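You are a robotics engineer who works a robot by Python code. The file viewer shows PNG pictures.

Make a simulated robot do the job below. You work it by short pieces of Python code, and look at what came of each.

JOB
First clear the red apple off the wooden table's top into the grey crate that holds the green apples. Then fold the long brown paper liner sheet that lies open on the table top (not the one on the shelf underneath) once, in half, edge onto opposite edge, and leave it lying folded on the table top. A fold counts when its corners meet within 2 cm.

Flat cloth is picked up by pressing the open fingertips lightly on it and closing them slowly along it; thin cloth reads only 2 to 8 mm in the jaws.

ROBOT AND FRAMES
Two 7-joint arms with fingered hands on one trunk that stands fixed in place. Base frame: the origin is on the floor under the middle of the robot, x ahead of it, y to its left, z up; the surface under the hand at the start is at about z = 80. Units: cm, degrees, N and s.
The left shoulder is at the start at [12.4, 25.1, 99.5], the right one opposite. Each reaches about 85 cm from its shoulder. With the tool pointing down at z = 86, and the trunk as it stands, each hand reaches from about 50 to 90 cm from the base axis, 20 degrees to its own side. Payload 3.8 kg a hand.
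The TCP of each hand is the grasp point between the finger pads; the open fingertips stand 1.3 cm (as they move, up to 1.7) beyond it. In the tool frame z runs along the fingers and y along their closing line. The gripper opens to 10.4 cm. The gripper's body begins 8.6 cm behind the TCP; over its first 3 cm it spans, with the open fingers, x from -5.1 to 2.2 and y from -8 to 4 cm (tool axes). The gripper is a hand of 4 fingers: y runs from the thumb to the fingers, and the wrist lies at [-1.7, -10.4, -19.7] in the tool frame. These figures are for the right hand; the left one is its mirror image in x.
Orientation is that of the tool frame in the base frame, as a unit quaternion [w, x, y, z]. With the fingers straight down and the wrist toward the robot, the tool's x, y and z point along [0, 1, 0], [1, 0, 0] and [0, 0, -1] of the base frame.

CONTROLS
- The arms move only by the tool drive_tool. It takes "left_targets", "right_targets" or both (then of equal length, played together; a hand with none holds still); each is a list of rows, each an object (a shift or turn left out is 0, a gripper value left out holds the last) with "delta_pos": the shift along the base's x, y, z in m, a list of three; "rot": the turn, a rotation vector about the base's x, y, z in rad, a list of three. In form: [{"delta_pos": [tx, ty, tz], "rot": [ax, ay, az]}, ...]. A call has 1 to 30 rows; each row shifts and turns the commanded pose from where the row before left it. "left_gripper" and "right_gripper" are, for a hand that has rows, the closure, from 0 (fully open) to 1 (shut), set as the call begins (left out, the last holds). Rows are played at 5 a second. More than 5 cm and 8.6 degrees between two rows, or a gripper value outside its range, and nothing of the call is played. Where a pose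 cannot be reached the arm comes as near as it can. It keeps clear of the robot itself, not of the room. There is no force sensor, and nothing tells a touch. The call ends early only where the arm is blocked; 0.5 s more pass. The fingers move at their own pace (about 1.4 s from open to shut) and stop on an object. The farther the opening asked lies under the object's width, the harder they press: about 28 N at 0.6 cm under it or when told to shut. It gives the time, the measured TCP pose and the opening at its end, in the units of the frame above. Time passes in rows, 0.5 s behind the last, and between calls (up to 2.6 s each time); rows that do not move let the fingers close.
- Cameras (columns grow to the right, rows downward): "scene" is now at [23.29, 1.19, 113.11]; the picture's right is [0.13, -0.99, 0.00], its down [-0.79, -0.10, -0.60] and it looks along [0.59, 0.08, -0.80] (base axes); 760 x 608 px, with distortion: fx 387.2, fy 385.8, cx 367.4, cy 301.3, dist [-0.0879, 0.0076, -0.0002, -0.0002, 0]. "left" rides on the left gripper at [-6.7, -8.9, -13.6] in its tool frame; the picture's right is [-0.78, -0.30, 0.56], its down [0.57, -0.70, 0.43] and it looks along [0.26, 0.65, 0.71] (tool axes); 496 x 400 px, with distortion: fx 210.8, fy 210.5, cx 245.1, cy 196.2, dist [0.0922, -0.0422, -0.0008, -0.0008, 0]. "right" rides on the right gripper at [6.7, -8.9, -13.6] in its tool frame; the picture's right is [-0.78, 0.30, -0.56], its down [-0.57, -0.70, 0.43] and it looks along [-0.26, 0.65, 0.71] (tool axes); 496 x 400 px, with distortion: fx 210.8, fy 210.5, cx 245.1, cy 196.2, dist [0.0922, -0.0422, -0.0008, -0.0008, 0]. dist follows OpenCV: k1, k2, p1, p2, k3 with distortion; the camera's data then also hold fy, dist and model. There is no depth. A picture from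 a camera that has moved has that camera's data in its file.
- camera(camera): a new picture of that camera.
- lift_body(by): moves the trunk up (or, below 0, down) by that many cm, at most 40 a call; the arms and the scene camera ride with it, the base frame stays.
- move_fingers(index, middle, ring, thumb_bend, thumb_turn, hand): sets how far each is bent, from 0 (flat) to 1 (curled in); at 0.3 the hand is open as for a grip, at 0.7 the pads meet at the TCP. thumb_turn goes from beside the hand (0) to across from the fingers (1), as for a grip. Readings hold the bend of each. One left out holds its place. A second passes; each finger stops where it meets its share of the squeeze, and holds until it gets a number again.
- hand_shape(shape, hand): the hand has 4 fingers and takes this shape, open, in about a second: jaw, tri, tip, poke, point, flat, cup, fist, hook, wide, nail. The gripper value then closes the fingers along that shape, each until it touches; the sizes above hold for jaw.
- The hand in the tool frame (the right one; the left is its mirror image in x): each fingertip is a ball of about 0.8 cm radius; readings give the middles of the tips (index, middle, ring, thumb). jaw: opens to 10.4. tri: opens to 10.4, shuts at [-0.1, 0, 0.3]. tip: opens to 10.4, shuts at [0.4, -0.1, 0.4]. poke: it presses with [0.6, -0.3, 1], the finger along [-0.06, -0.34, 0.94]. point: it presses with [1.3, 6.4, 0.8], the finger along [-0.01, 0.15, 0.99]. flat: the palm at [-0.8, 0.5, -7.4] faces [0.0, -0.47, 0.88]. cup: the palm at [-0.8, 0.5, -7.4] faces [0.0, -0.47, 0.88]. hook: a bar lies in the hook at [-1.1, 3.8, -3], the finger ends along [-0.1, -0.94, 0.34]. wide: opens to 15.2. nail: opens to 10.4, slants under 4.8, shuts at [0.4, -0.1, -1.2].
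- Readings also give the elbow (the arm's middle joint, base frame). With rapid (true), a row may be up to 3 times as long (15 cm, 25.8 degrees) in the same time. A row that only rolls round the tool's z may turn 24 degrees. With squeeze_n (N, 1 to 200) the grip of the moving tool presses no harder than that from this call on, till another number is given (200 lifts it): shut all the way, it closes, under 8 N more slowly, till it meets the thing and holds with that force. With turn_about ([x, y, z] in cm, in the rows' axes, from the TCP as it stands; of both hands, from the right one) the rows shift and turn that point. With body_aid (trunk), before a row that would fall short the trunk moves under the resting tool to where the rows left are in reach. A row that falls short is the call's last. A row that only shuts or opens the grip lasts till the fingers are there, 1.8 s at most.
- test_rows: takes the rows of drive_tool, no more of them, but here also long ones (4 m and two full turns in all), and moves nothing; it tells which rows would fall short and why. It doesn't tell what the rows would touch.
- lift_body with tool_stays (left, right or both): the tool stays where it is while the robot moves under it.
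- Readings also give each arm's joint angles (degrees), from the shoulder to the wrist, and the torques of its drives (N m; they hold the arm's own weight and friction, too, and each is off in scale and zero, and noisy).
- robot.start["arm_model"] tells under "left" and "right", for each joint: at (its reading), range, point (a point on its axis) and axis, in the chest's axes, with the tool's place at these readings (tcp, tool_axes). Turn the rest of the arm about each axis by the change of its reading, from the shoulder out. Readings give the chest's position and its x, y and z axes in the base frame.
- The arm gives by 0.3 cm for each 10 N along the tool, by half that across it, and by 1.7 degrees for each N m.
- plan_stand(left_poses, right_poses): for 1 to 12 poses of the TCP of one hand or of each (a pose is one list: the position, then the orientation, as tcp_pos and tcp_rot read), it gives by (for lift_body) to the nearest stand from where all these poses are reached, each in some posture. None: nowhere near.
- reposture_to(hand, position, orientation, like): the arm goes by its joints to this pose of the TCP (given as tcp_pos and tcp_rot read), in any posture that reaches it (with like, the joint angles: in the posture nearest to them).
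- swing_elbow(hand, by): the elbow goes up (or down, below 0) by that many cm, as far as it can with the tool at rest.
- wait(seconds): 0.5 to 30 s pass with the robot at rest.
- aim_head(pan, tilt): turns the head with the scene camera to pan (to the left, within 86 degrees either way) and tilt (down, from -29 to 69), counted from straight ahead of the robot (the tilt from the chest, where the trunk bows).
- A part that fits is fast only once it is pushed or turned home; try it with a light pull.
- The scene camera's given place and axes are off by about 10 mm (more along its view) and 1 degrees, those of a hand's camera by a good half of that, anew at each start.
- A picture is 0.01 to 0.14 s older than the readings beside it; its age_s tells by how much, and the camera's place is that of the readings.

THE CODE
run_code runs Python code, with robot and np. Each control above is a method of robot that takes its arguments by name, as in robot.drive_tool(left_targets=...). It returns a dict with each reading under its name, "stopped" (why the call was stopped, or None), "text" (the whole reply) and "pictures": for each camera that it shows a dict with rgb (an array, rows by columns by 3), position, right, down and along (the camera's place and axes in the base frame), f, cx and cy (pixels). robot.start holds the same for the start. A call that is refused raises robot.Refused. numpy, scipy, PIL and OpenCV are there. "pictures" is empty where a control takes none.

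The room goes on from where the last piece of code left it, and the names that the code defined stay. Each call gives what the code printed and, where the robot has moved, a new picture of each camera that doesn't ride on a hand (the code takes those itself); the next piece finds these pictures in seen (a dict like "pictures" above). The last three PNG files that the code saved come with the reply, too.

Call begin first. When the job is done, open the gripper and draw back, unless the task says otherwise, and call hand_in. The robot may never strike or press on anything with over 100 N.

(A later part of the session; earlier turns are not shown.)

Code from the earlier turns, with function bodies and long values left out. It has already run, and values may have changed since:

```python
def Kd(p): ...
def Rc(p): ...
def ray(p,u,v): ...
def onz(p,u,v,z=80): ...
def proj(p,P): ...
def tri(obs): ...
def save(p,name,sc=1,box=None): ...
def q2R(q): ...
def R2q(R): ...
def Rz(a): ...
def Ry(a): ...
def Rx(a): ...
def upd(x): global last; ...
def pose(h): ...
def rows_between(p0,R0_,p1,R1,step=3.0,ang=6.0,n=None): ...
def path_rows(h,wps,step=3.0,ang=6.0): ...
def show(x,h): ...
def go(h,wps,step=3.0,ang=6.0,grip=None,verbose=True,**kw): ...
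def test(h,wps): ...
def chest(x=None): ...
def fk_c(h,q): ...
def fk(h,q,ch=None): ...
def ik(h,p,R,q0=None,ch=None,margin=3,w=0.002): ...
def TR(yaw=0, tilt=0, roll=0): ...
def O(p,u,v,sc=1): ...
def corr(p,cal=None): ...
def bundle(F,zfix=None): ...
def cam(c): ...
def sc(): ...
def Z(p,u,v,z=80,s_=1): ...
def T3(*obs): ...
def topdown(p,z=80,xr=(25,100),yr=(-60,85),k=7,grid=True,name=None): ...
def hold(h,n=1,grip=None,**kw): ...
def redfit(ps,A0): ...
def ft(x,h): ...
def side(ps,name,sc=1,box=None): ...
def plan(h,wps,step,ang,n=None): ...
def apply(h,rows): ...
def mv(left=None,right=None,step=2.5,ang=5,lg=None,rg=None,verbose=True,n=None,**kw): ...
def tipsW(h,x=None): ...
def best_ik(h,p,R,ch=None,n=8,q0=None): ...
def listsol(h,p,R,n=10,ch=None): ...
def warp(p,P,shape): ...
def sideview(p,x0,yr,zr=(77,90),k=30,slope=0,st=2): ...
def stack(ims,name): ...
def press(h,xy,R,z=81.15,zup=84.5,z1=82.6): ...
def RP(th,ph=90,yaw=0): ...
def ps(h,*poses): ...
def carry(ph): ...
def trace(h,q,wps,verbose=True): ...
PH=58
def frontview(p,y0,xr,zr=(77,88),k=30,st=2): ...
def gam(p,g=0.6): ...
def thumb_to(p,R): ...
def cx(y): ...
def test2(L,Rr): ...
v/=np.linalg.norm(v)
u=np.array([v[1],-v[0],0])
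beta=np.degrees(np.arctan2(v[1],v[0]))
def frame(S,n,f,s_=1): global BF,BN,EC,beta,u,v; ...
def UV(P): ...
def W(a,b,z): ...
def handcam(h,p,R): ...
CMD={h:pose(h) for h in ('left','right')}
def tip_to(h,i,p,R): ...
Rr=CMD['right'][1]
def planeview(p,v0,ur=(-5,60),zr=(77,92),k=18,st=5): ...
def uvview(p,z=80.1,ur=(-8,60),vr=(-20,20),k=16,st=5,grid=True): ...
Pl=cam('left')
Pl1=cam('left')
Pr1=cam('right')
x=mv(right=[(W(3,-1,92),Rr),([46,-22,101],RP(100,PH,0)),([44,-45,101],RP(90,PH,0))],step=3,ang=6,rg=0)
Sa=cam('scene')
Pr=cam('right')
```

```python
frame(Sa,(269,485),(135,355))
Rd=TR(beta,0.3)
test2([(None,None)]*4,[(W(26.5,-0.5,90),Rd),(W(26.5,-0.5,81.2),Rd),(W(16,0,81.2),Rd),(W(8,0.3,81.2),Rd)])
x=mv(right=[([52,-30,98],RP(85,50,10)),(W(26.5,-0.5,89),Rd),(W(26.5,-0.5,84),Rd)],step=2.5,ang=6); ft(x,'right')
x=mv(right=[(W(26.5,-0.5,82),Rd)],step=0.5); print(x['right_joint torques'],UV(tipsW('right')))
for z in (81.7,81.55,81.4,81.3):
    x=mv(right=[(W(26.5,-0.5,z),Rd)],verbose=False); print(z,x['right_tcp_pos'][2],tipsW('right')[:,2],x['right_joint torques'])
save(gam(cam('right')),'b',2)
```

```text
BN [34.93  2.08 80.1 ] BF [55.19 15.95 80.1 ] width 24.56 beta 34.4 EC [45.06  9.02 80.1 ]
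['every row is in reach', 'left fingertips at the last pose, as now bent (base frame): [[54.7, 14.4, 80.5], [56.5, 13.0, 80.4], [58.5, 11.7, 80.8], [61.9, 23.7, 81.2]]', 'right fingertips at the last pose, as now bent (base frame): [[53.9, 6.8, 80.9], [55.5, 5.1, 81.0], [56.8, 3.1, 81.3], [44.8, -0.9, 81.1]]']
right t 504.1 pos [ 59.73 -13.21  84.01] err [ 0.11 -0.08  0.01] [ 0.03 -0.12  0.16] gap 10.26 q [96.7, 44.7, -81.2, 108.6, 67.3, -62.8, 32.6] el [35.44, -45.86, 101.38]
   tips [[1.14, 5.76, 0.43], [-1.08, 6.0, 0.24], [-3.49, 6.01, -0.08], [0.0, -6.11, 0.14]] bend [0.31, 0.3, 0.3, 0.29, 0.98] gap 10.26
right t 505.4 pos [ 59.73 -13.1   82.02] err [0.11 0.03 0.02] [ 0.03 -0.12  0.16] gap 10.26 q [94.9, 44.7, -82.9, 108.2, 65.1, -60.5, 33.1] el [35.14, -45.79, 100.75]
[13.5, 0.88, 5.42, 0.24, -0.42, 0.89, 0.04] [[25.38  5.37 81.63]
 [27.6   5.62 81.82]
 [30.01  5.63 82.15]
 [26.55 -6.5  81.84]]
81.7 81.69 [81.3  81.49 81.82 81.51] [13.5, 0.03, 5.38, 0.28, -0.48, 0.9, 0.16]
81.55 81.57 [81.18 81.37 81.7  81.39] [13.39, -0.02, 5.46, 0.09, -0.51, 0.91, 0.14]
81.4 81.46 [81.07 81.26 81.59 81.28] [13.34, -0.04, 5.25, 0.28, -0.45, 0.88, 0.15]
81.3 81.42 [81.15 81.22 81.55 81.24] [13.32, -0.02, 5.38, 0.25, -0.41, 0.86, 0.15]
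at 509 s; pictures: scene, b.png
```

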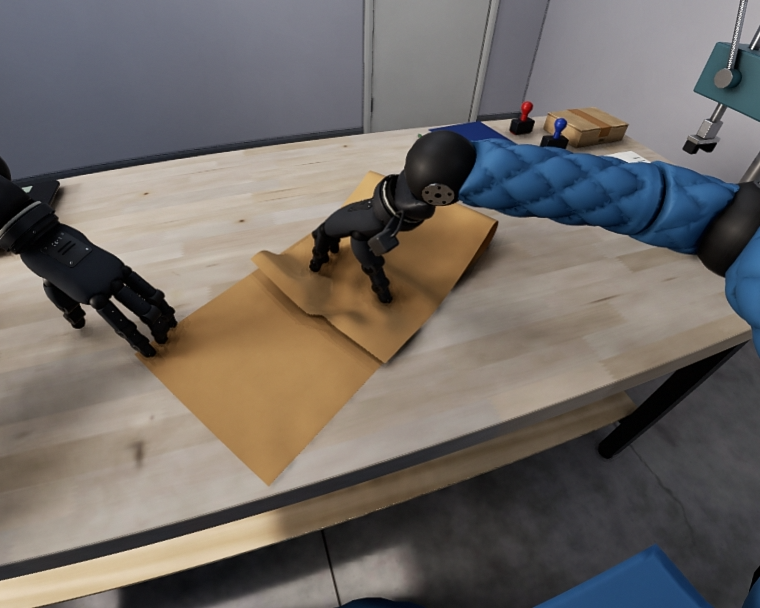

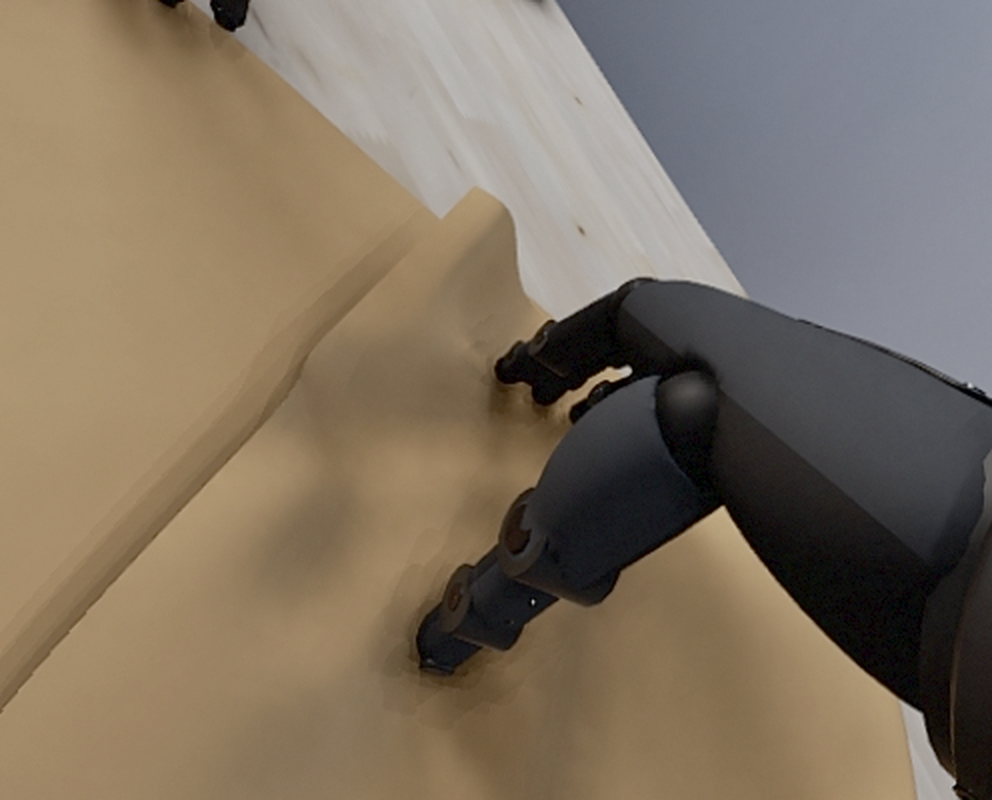

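```python
x=mv(right=[(W(22.5,-0.3,81.3),Rd)],step=0.4); print(x['right_joint torques'],UV(tipsW('right')))
Sa=cam('scene'); Pr=cam('right'); stack([uvview(gam(Sa),k=18,ur=(-5,60))],'a'); save(gam(Pr),'b',2)
```

```text
right t 511.4 pos [57.63 -9.82 81.45] err [ 0.11 -0.1   0.15] [ 0.03 -0.12  0.16] gap 9.46 q [93.7, 41.2, -83.1, 112.0, 59.9, -63.4, 40.6] el [36.43, -43.92, 99.94]
[13.02, -0.11, 5.39, 0.38, -0.42, 0.83, 0.14] [[21.46  5.42 81.18]
 [23.71  5.74 81.25]
 [26.12  5.75 81.58]
 [22.66 -6.27 81.32]]
at 513 s; pictures: scene, a.png, b.png
```

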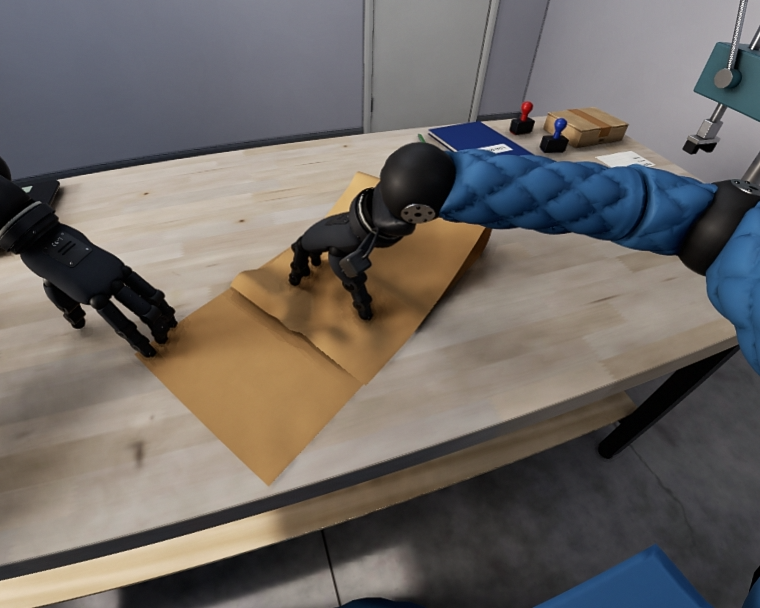

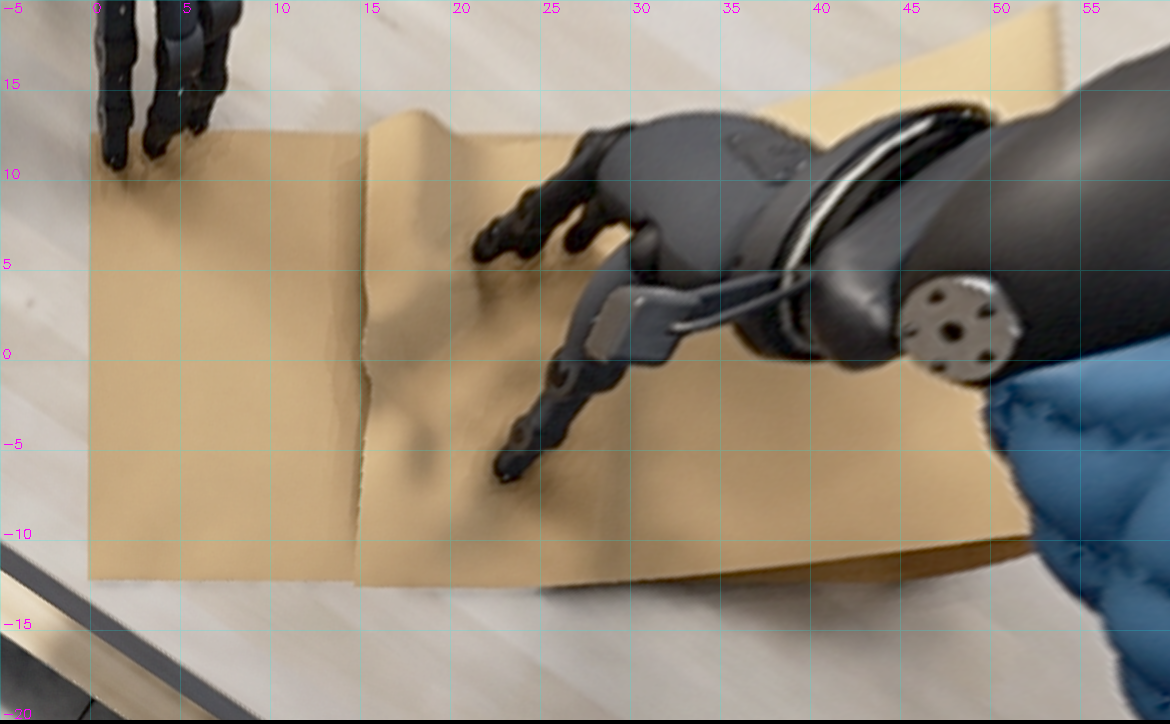

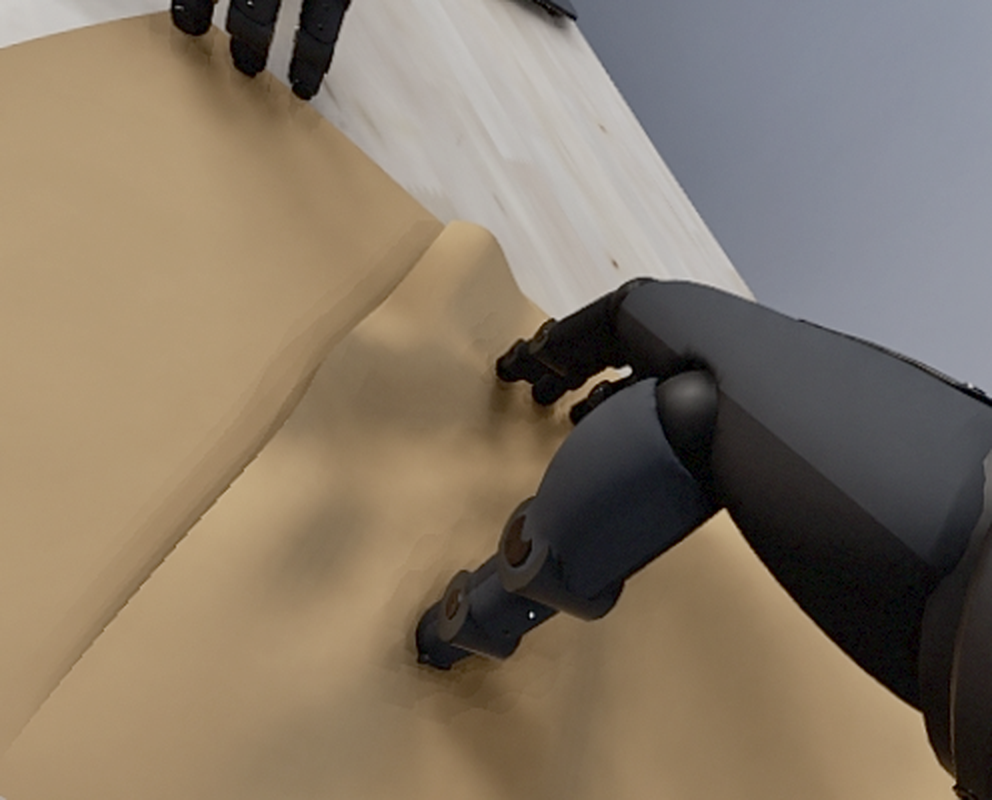

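```python
x=mv(right=[(W(15.5,-0.2,81.28),Rd)],step=0.4); print(x['right_joint torques'],UV(tipsW('right')))
Sa=cam('scene'); Pr=cam('right'); Pl=cam('left'); stack([uvview(gam(Sa),k=18,ur=(-5,60))],'a'); save(gam(Pr),'b',2); save(gam(Pl),'c',2)
```

```text
right t 518.9 pos [53.79 -3.99 81.39] err [ 0.14 -0.1   0.11] [ 0.03 -0.12  0.16] gap 9.46 q [93.8, 33.6, -84.4, 116.8, 54.0, -69.4, 52.4] el [38.69, -40.69, 99.53]
[13.23, -0.49, 5.2, 0.32, -0.65, 0.56, 0.2] [[14.52  5.68 81.05]
 [16.73  5.86 81.19]
 [19.14  5.88 81.52]
 [15.68 -6.14 81.26]]
at 521 s; pictures: scene, a.png, b.png, c.png
```

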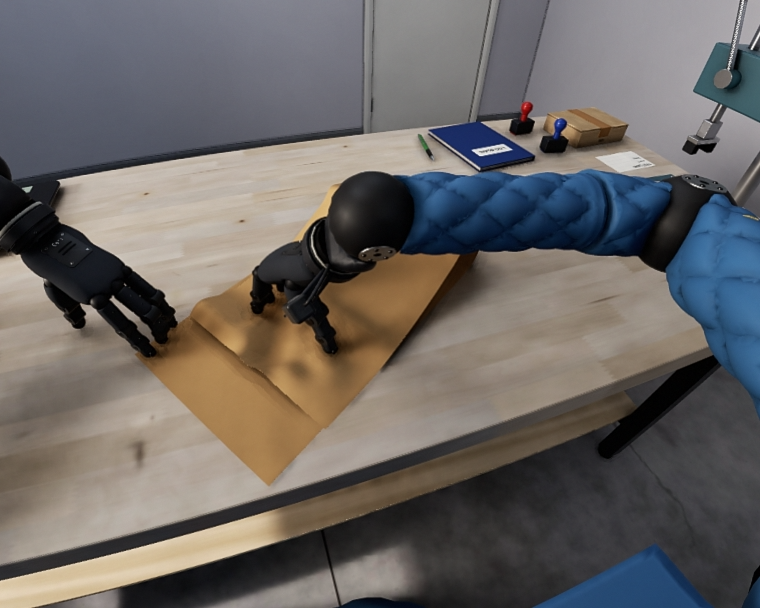

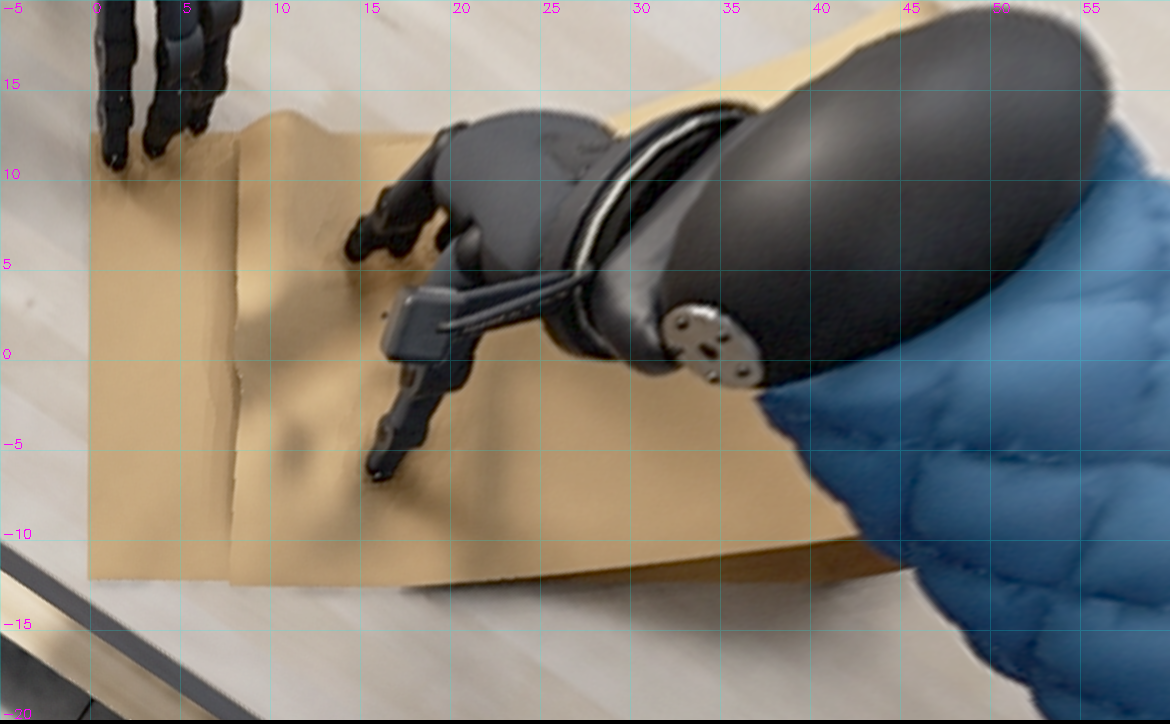

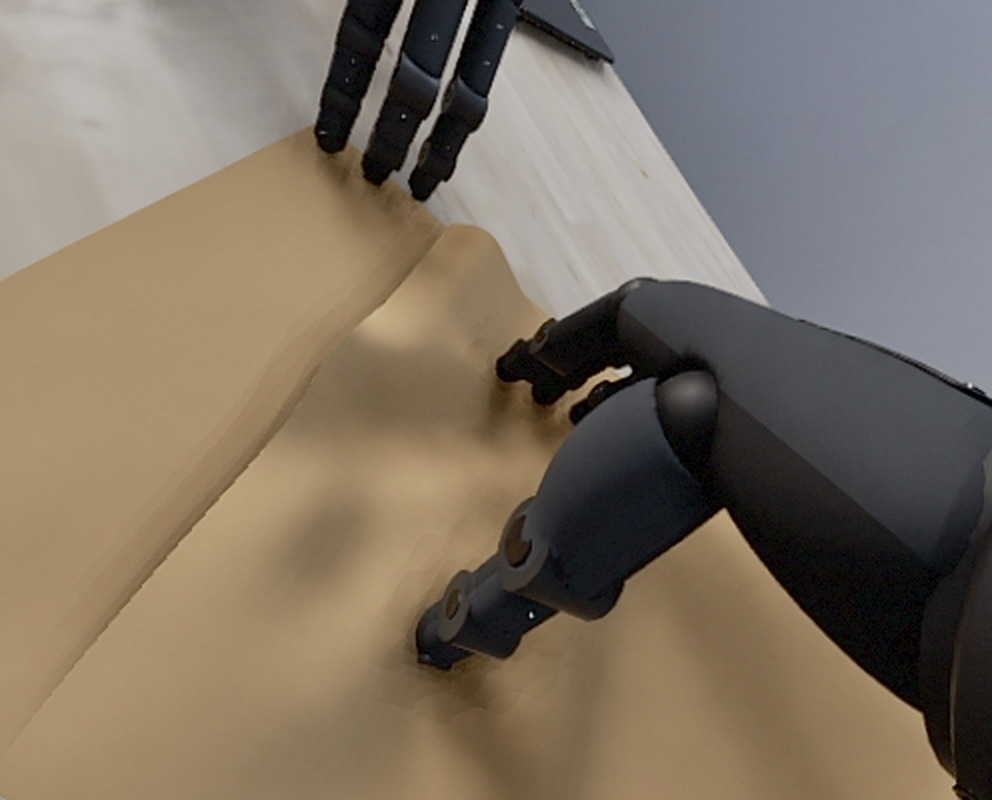

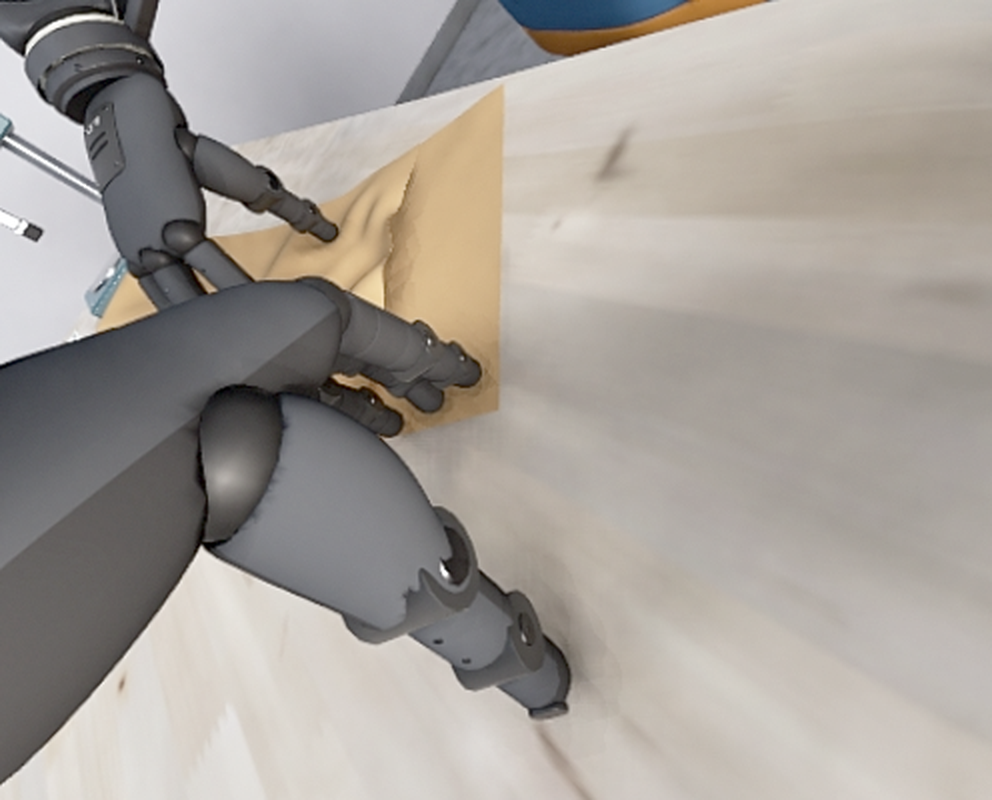

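```python
x=mv(right=[(W(15.5,-0.2,81.05),Rd)],step=0.4); print(x['right_joint torques'],UV(tipsW('right')))
pl=CMD['left'][0].copy()
x=mv(left=[(pl+[0,0,3],None)],step=1,verbose=False)
Sa=cam('scene'); print(UV(Z(Sa,269,485,80.1)))
Rl=TR(beta-92,-2.5)
pin=tip_to('left',0,W(0.55,2.5,80.8),Rl)
test2([(pin+[0,0,3],Rl),(pin,Rl),(pin,Rl)],[(None,None),(None,None),(W(9,0,81.28),Rd)])
x=mv(left=[(pin+[0,0,3],Rl),(pin+[0,0,0.7],Rl)],step=1.5,ang=6); print(x['left_joint torques'],UV(tipsW('left')))
Sa=cam('scene'); Pl=cam('left'); stack([uvview(gam(Sa),k=25,ur=(-10,30))],'a'); save(gam(Pl),'c',2)
```

```text
right t 523.6 pos [53.69 -4.1  81.32] err [ 0.04 -0.21  0.27] [ 0.03 -0.12  0.16] gap 9.46 q [93.6, 33.7, -84.5, 116.9, 53.7, -69.3, 52.5] el [38.9, -40.63, 99.38]
[12.95, 0.34, 4.91, 0.33, -0.5, 0.47, 0.1] [[14.55  5.53 80.98]
 [16.76  5.72 81.12]
 [19.17  5.73 81.45]
 [15.72 -6.29 81.19]]
[[ -0.05 -12.18  80.1 ]]
['every row is in reach', 'left fingertips at the last pose, as now bent (base frame): [[47.4, 10.0, 80.7], [49.5, 11.1, 80.6], [51.5, 12.3, 81.0], [42.1, 20.6, 81.4]]', 'right fingertips at the last pose, as now bent (base frame): [[54.3, 5.8, 81.1], [55.7, 4.0, 81.0], [57.1, 2.0, 81.4], [45.5, -1.6, 81.2]]']
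left t 529.6 pos [45.24 15.54 81.96] err [-0.11  0.07 -0.06] [-0.04 -0.25 -0.36] gap 9.88 q [129.9, 55.9, -124.2, 132.1, 80.6, -38.3, 20.8] el [29.54, 49.89, 111.4]
[10.61, -2.33, 6.58, -1.07, 0.09, 0.77, -0.02] [[  0.42   2.41  81.45]
 [  0.68   4.69  81.32]
 [  0.89   7.04  81.83]
 [-11.23   4.11  82.08]]
at 530 s; pictures: scene, a.png, c.png
```

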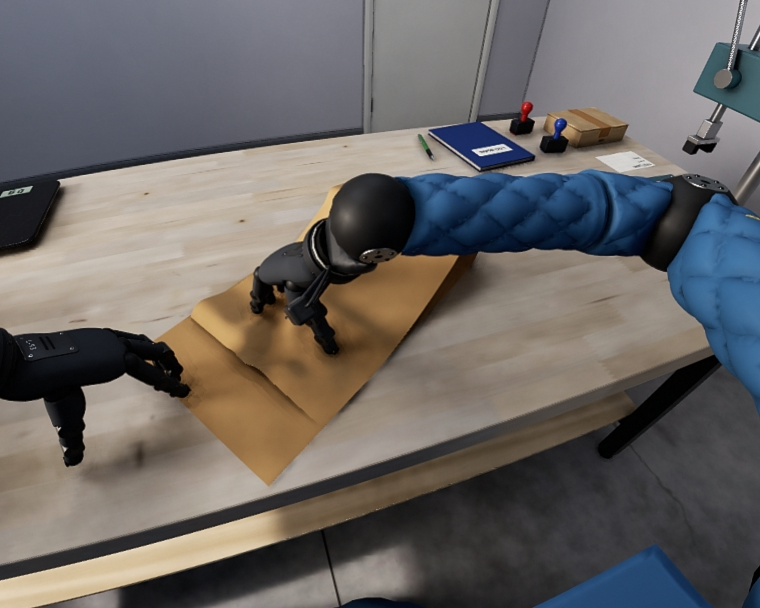

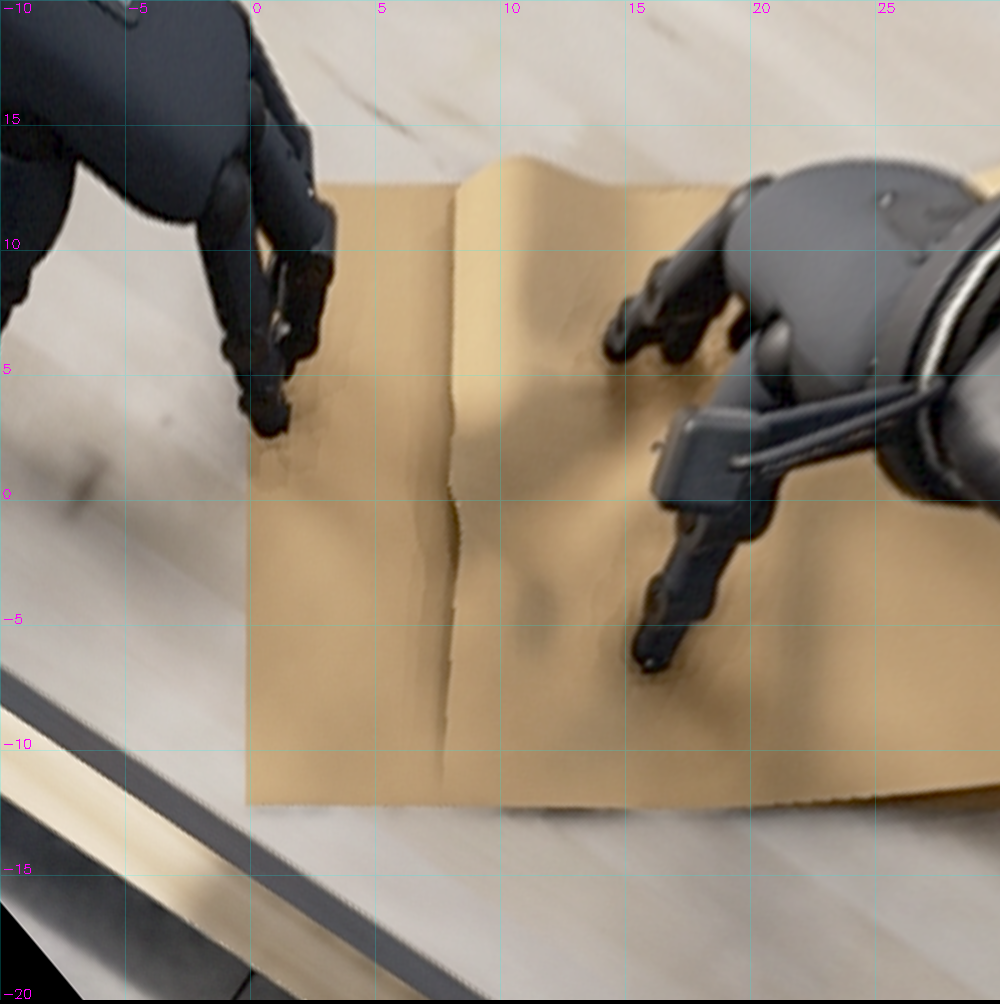

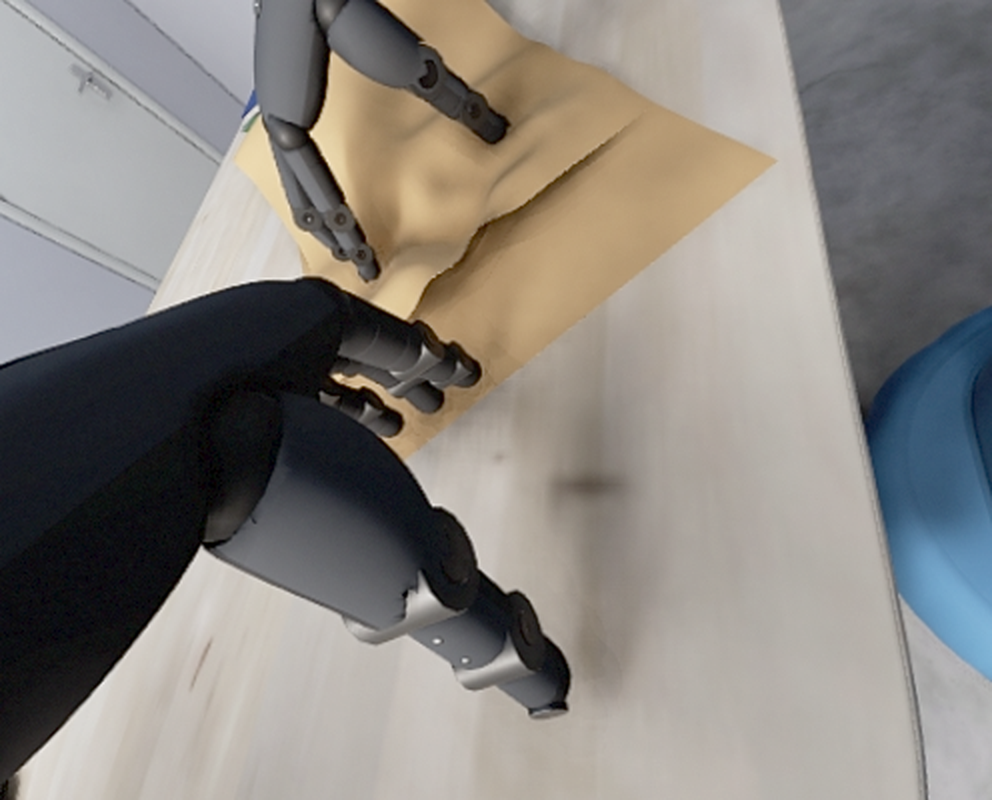

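```python
x=mv(left=[(pin+[0,0,-0.08],Rl)],step=0.3); print(x['left_joint torques'],UV(tipsW('left')))
x=mv(right=[(W(15.5,-0.2,81.4),Rd),(W(15.4,-0.2,81.28),Rd)],step=0.4); print(x['right_joint torques'],UV(tipsW('right')))
x=mv(right=[(W(9.5,-0.2,81.26),Rd)],step=0.4); print(x['right_joint torques'],UV(tipsW('right')))
Sa=cam('scene'); Pr=cam('right'); Pl=cam('left'); stack([uvview(gam(Sa),k=25,ur=(-10,30))],'a'); save(gam(Pr),'b',2); save(gam(Pl),'c',2)
```

```text
left t 530.8 pos [45.33 15.49 81.56] err [-0.02  0.02  0.32] [-0.37 -0.36  0.  ] gap 9.86 q [128.8, 55.9, -124.4, 132.2, 78.5, -37.7, 22.3] el [29.5, 50.26, 111.06]
[8.56, -1.74, 4.98, -0.36, 0.0, 0.12, 0.04] [[  0.52   2.5   81.09]
 [  0.77   4.77  80.96]
 [  0.96   7.12  81.46]
 [-11.14   4.12  81.65]]
right t 531.8 pos [53.53 -3.89 81.52] err [-0.06 -0.09  0.24] [ 0.03 -0.12  0.06] gap 10.4 q [94.2, 33.5, -84.7, 116.8, 54.1, -69.3, 52.7] el [38.68, -40.48, 99.73]
[13.08, -0.24, 5.18, 0.48, -0.74, 0.65, 0.18] [[14.28  5.56 81.27]
 [16.51  5.72 81.18]
 [18.92  5.71 81.65]
 [15.41 -6.33 81.39]]
right t 535.4 pos [50.37  0.99 81.29] err [ 0.11 -0.07  0.03] [ 0.03 -0.12  0.06] gap 10.4 q [93.5, 25.4, -85.1, 118.7, 50.1, -75.4, 60.9] el [40.46, -36.07, 98.98]
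[12.64, -0.49, 4.91, 0.7, -0.85, 0.4, 0.2] [[ 8.47  5.71 81.04]
 [10.7   5.87 80.95]
 [13.11  5.86 81.42]
 [ 9.6  -6.18 81.16]]
at 535 s; pictures: scene, a.png, b.png, c.png
```

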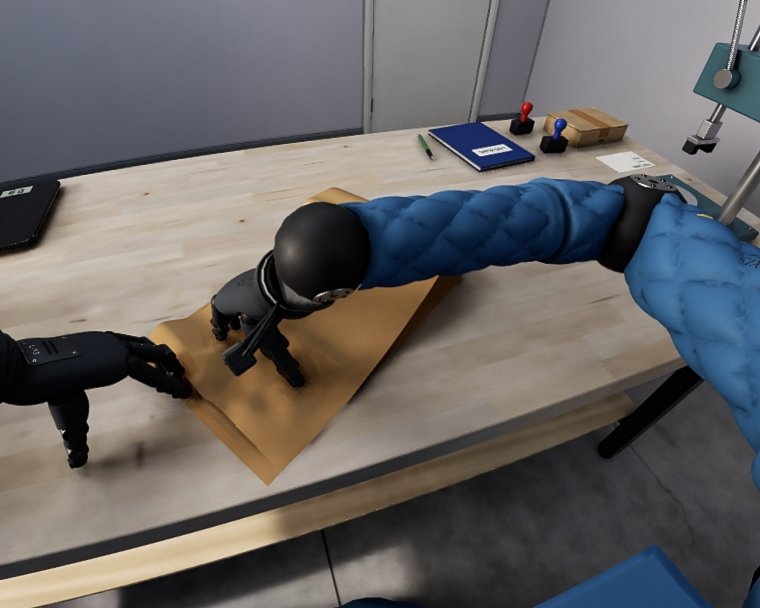

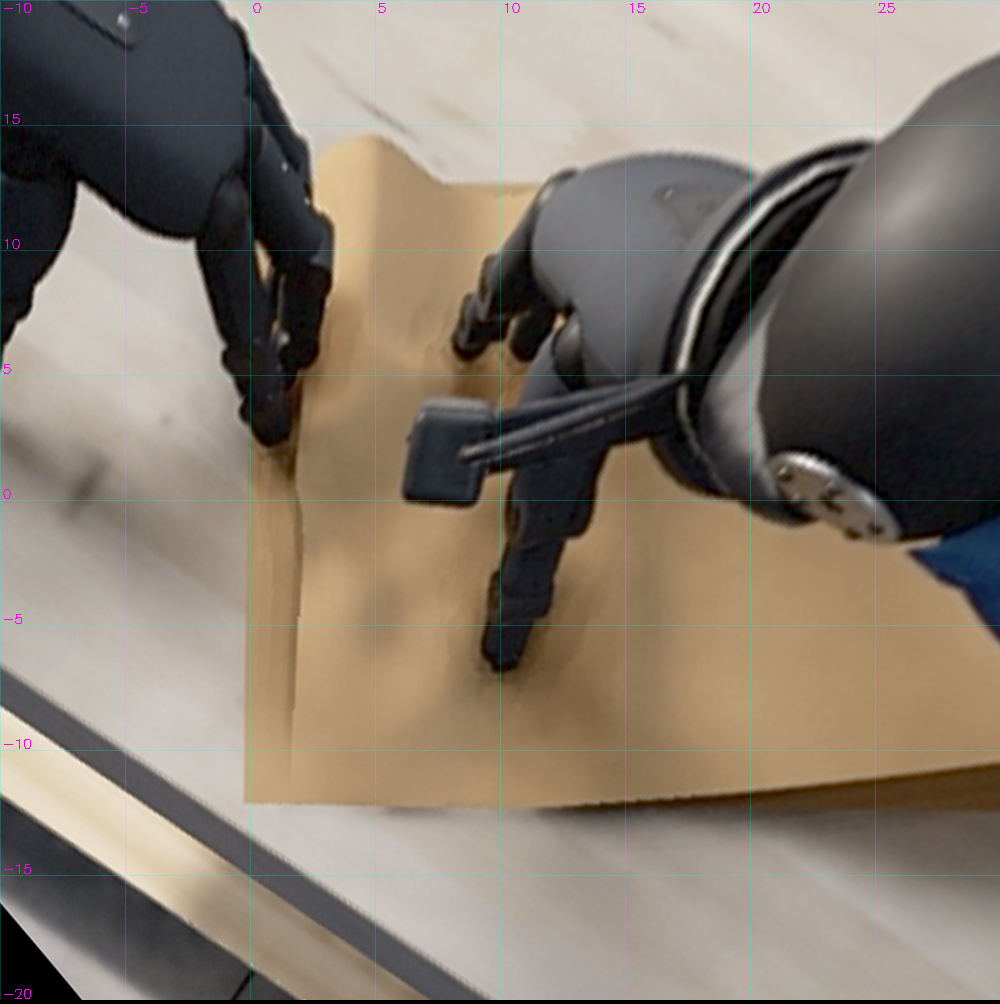

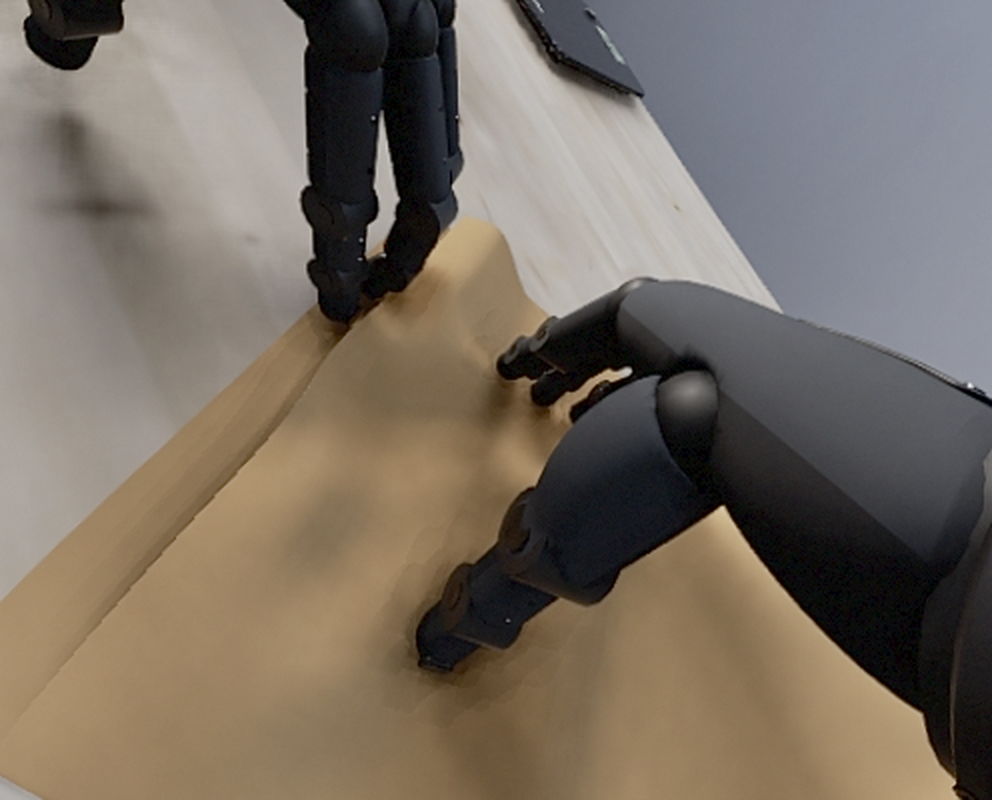

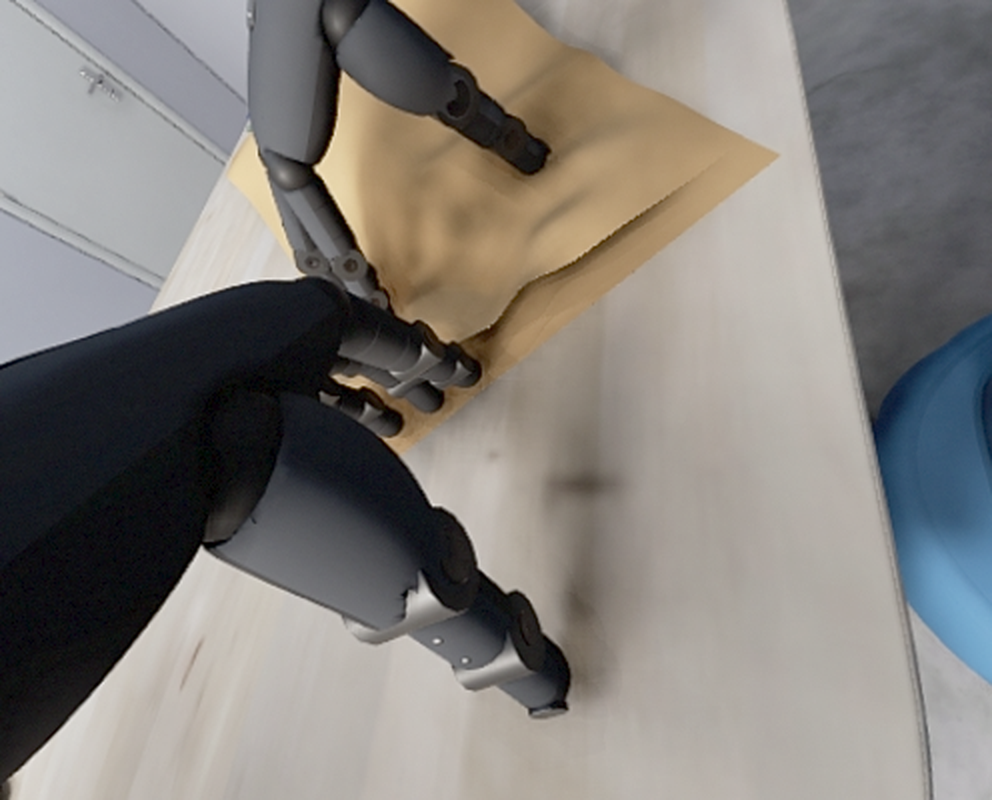

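```python
pl=CMD['left'][0].copy()
x=mv(left=[(pl+[0,0,0.55],None),(pl-u*1.5+[0,0,0.8],None),(pl-u*4+v*5+[0,0,4],TR(-62,5))],step=0.8)
S_a=cam('scene')
x=mv(right=[(W(8.3,-0.2,81.3),Rd)],step=0.2); print(x['right_joint torques'],UV(tipsW('right')))
Sa=cam('scene'); Pr=cam('right'); Pl=cam('left'); side([uvview(gam(S_a),k=25,ur=(-5,15)),uvview(gam(Sa),k=25,ur=(-5,15))],'a'); save(gam(Pr),'b',2); save(gam(Pl),'c',2)
```

```text
left t 538.2 pos [47.22 21.74 85.16] err [ 0.    0.15 -0.08] [ 0.02 -0.4   0.06] gap 9.89 q [129.7, 72.3, -118.5, 127.8, 102.5, -41.0, -13.2] el [22.46, 54.91, 107.84]
right t 540.4 pos [49.63  1.98 81.3 ] err [ 0.05 -0.07 -0.  ] [ 0.03 -0.12  0.06] gap 10.4 q [94.6, 23.6, -85.2, 119.3, 50.2, -76.9, 62.9] el [41.21, -35.23, 98.61]
[12.91, -0.48, 5.19, 0.34, -0.76, 0.52, 0.06] [[ 7.23  5.66 81.05]
 [ 9.46  5.82 80.96]
 [11.87  5.81 81.43]
 [ 8.36 -6.23 81.17]]
at 540 s; pictures: scene, a.png, b.png, c.png
```

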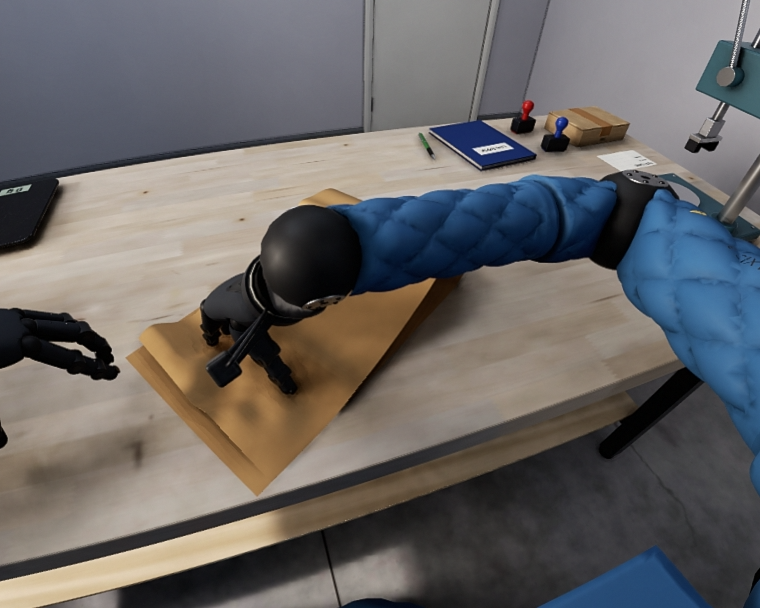

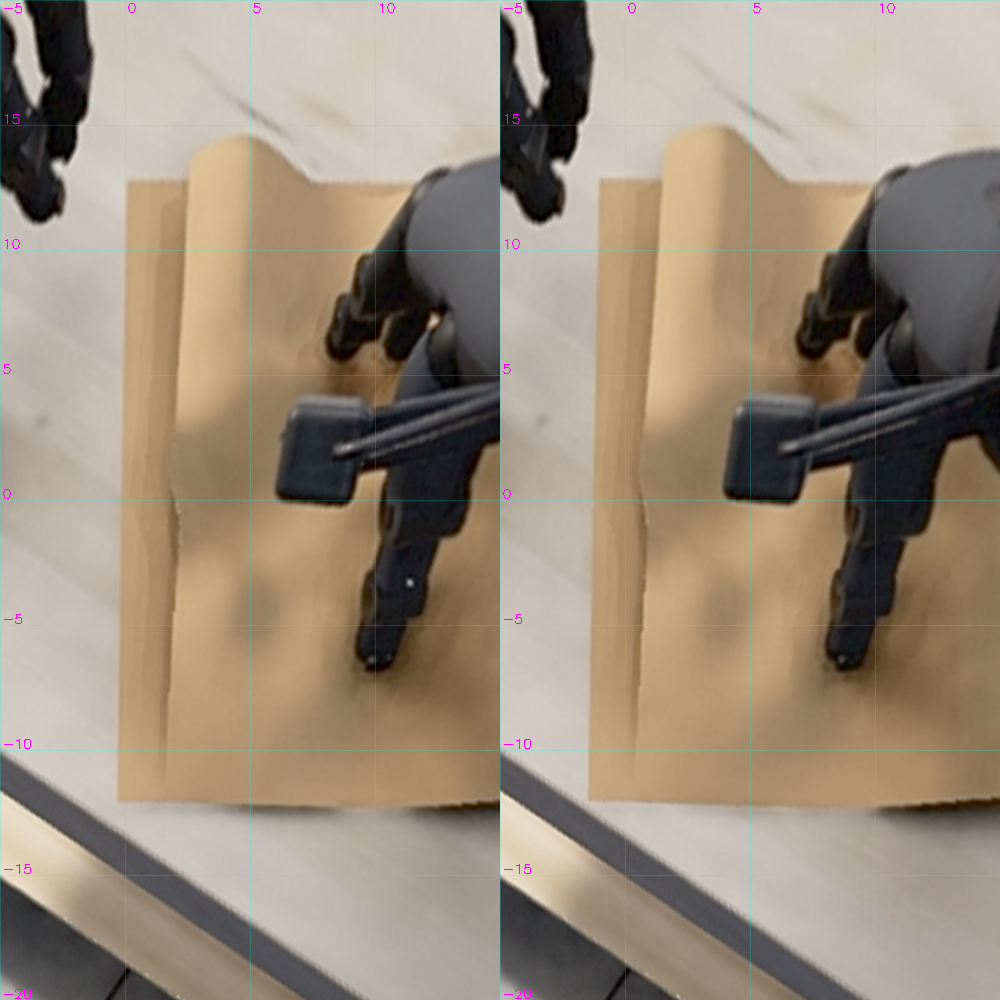

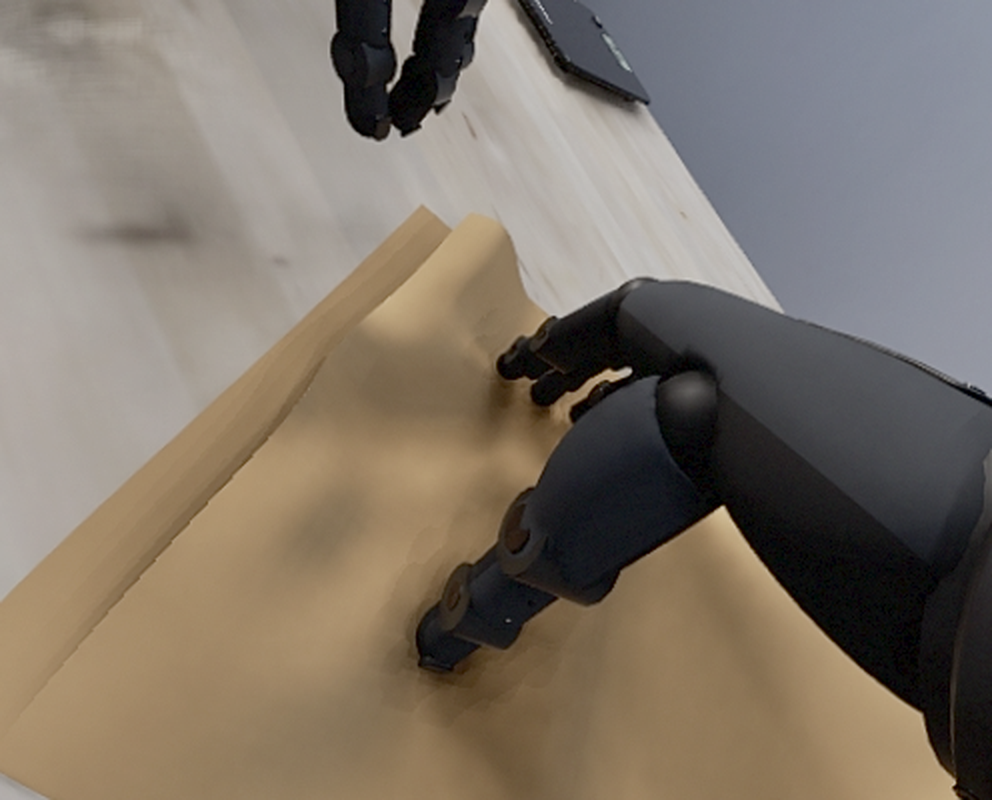

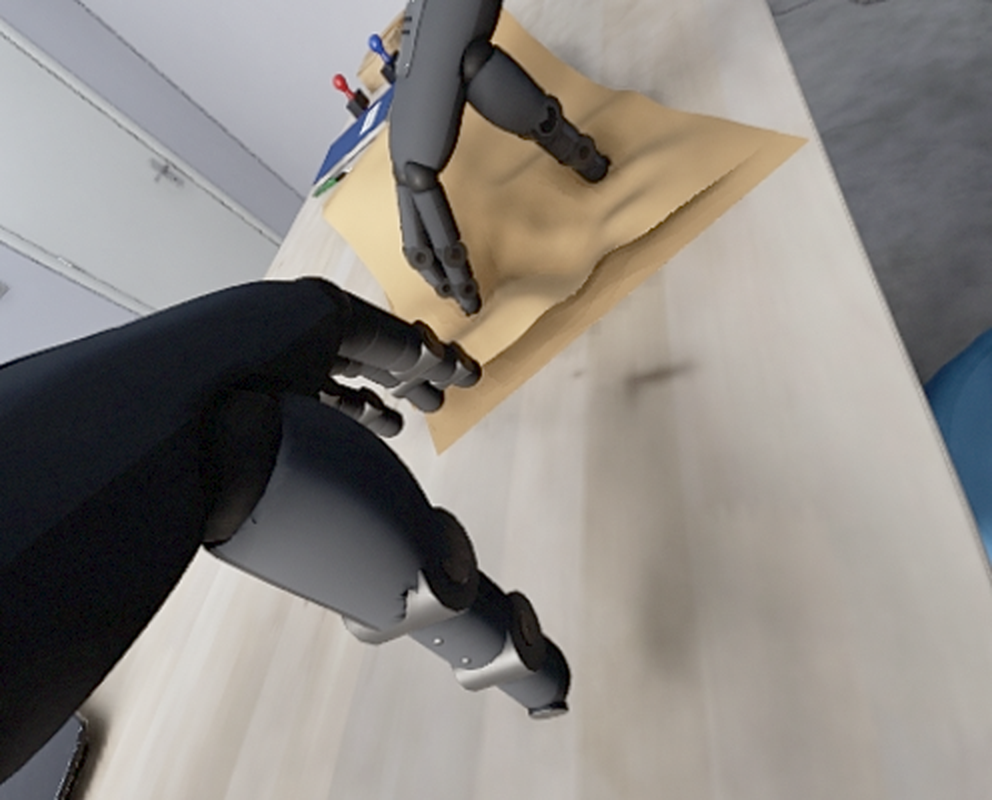

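```python
p0=CMD['right'][0].copy()
x=mv(right=[([p0[0],p0[1],81.1],TR(beta,0.8))],n=2); print(x['right_joint torques'],tipsW('right')[:,2])
x=mv(right=[([52,-4,81.1],TR(beta-22,0.8))],n=24); print(x['right_joint torques'],tipsW('right')[:,2])
upd(robot.aim_head(pan=-10,tilt=52))
Sa=cam('scene'); topdown(Sa,80.1,(28,80),(-50,25),14,name='a'); save(gam(cam('right')),'b',2)
```

```text
right t 541.1 pos [49.6   1.97 81.27] err [ 0.02 -0.08  0.17] [0.25 0.03 0.06] gap 10.4 q [94.1, 23.9, -85.3, 119.6, 49.5, -76.5, 63.2] el [41.16, -35.33, 98.55]
[12.51, 0.14, 4.81, 0.67, -0.68, 0.5, 0.17] [81.08 80.98 81.43 81.08]
right t 546.7 pos [52.05 -4.1  81.24] err [ 0.05 -0.1   0.14] [ 0.08 -0.01  0.03] gap 10.33 q [93.6, 28.7, -84.8, 122.3, 45.3, -88.0, 79.5] el [40.19, -38.06, 98.64]
[12.99, -0.44, 4.91, 0.27, -0.93, 0.13, 0.07] [81.04 81.   81.4  81.07]
at 550 s; pictures: scene, a.png, b.png
```

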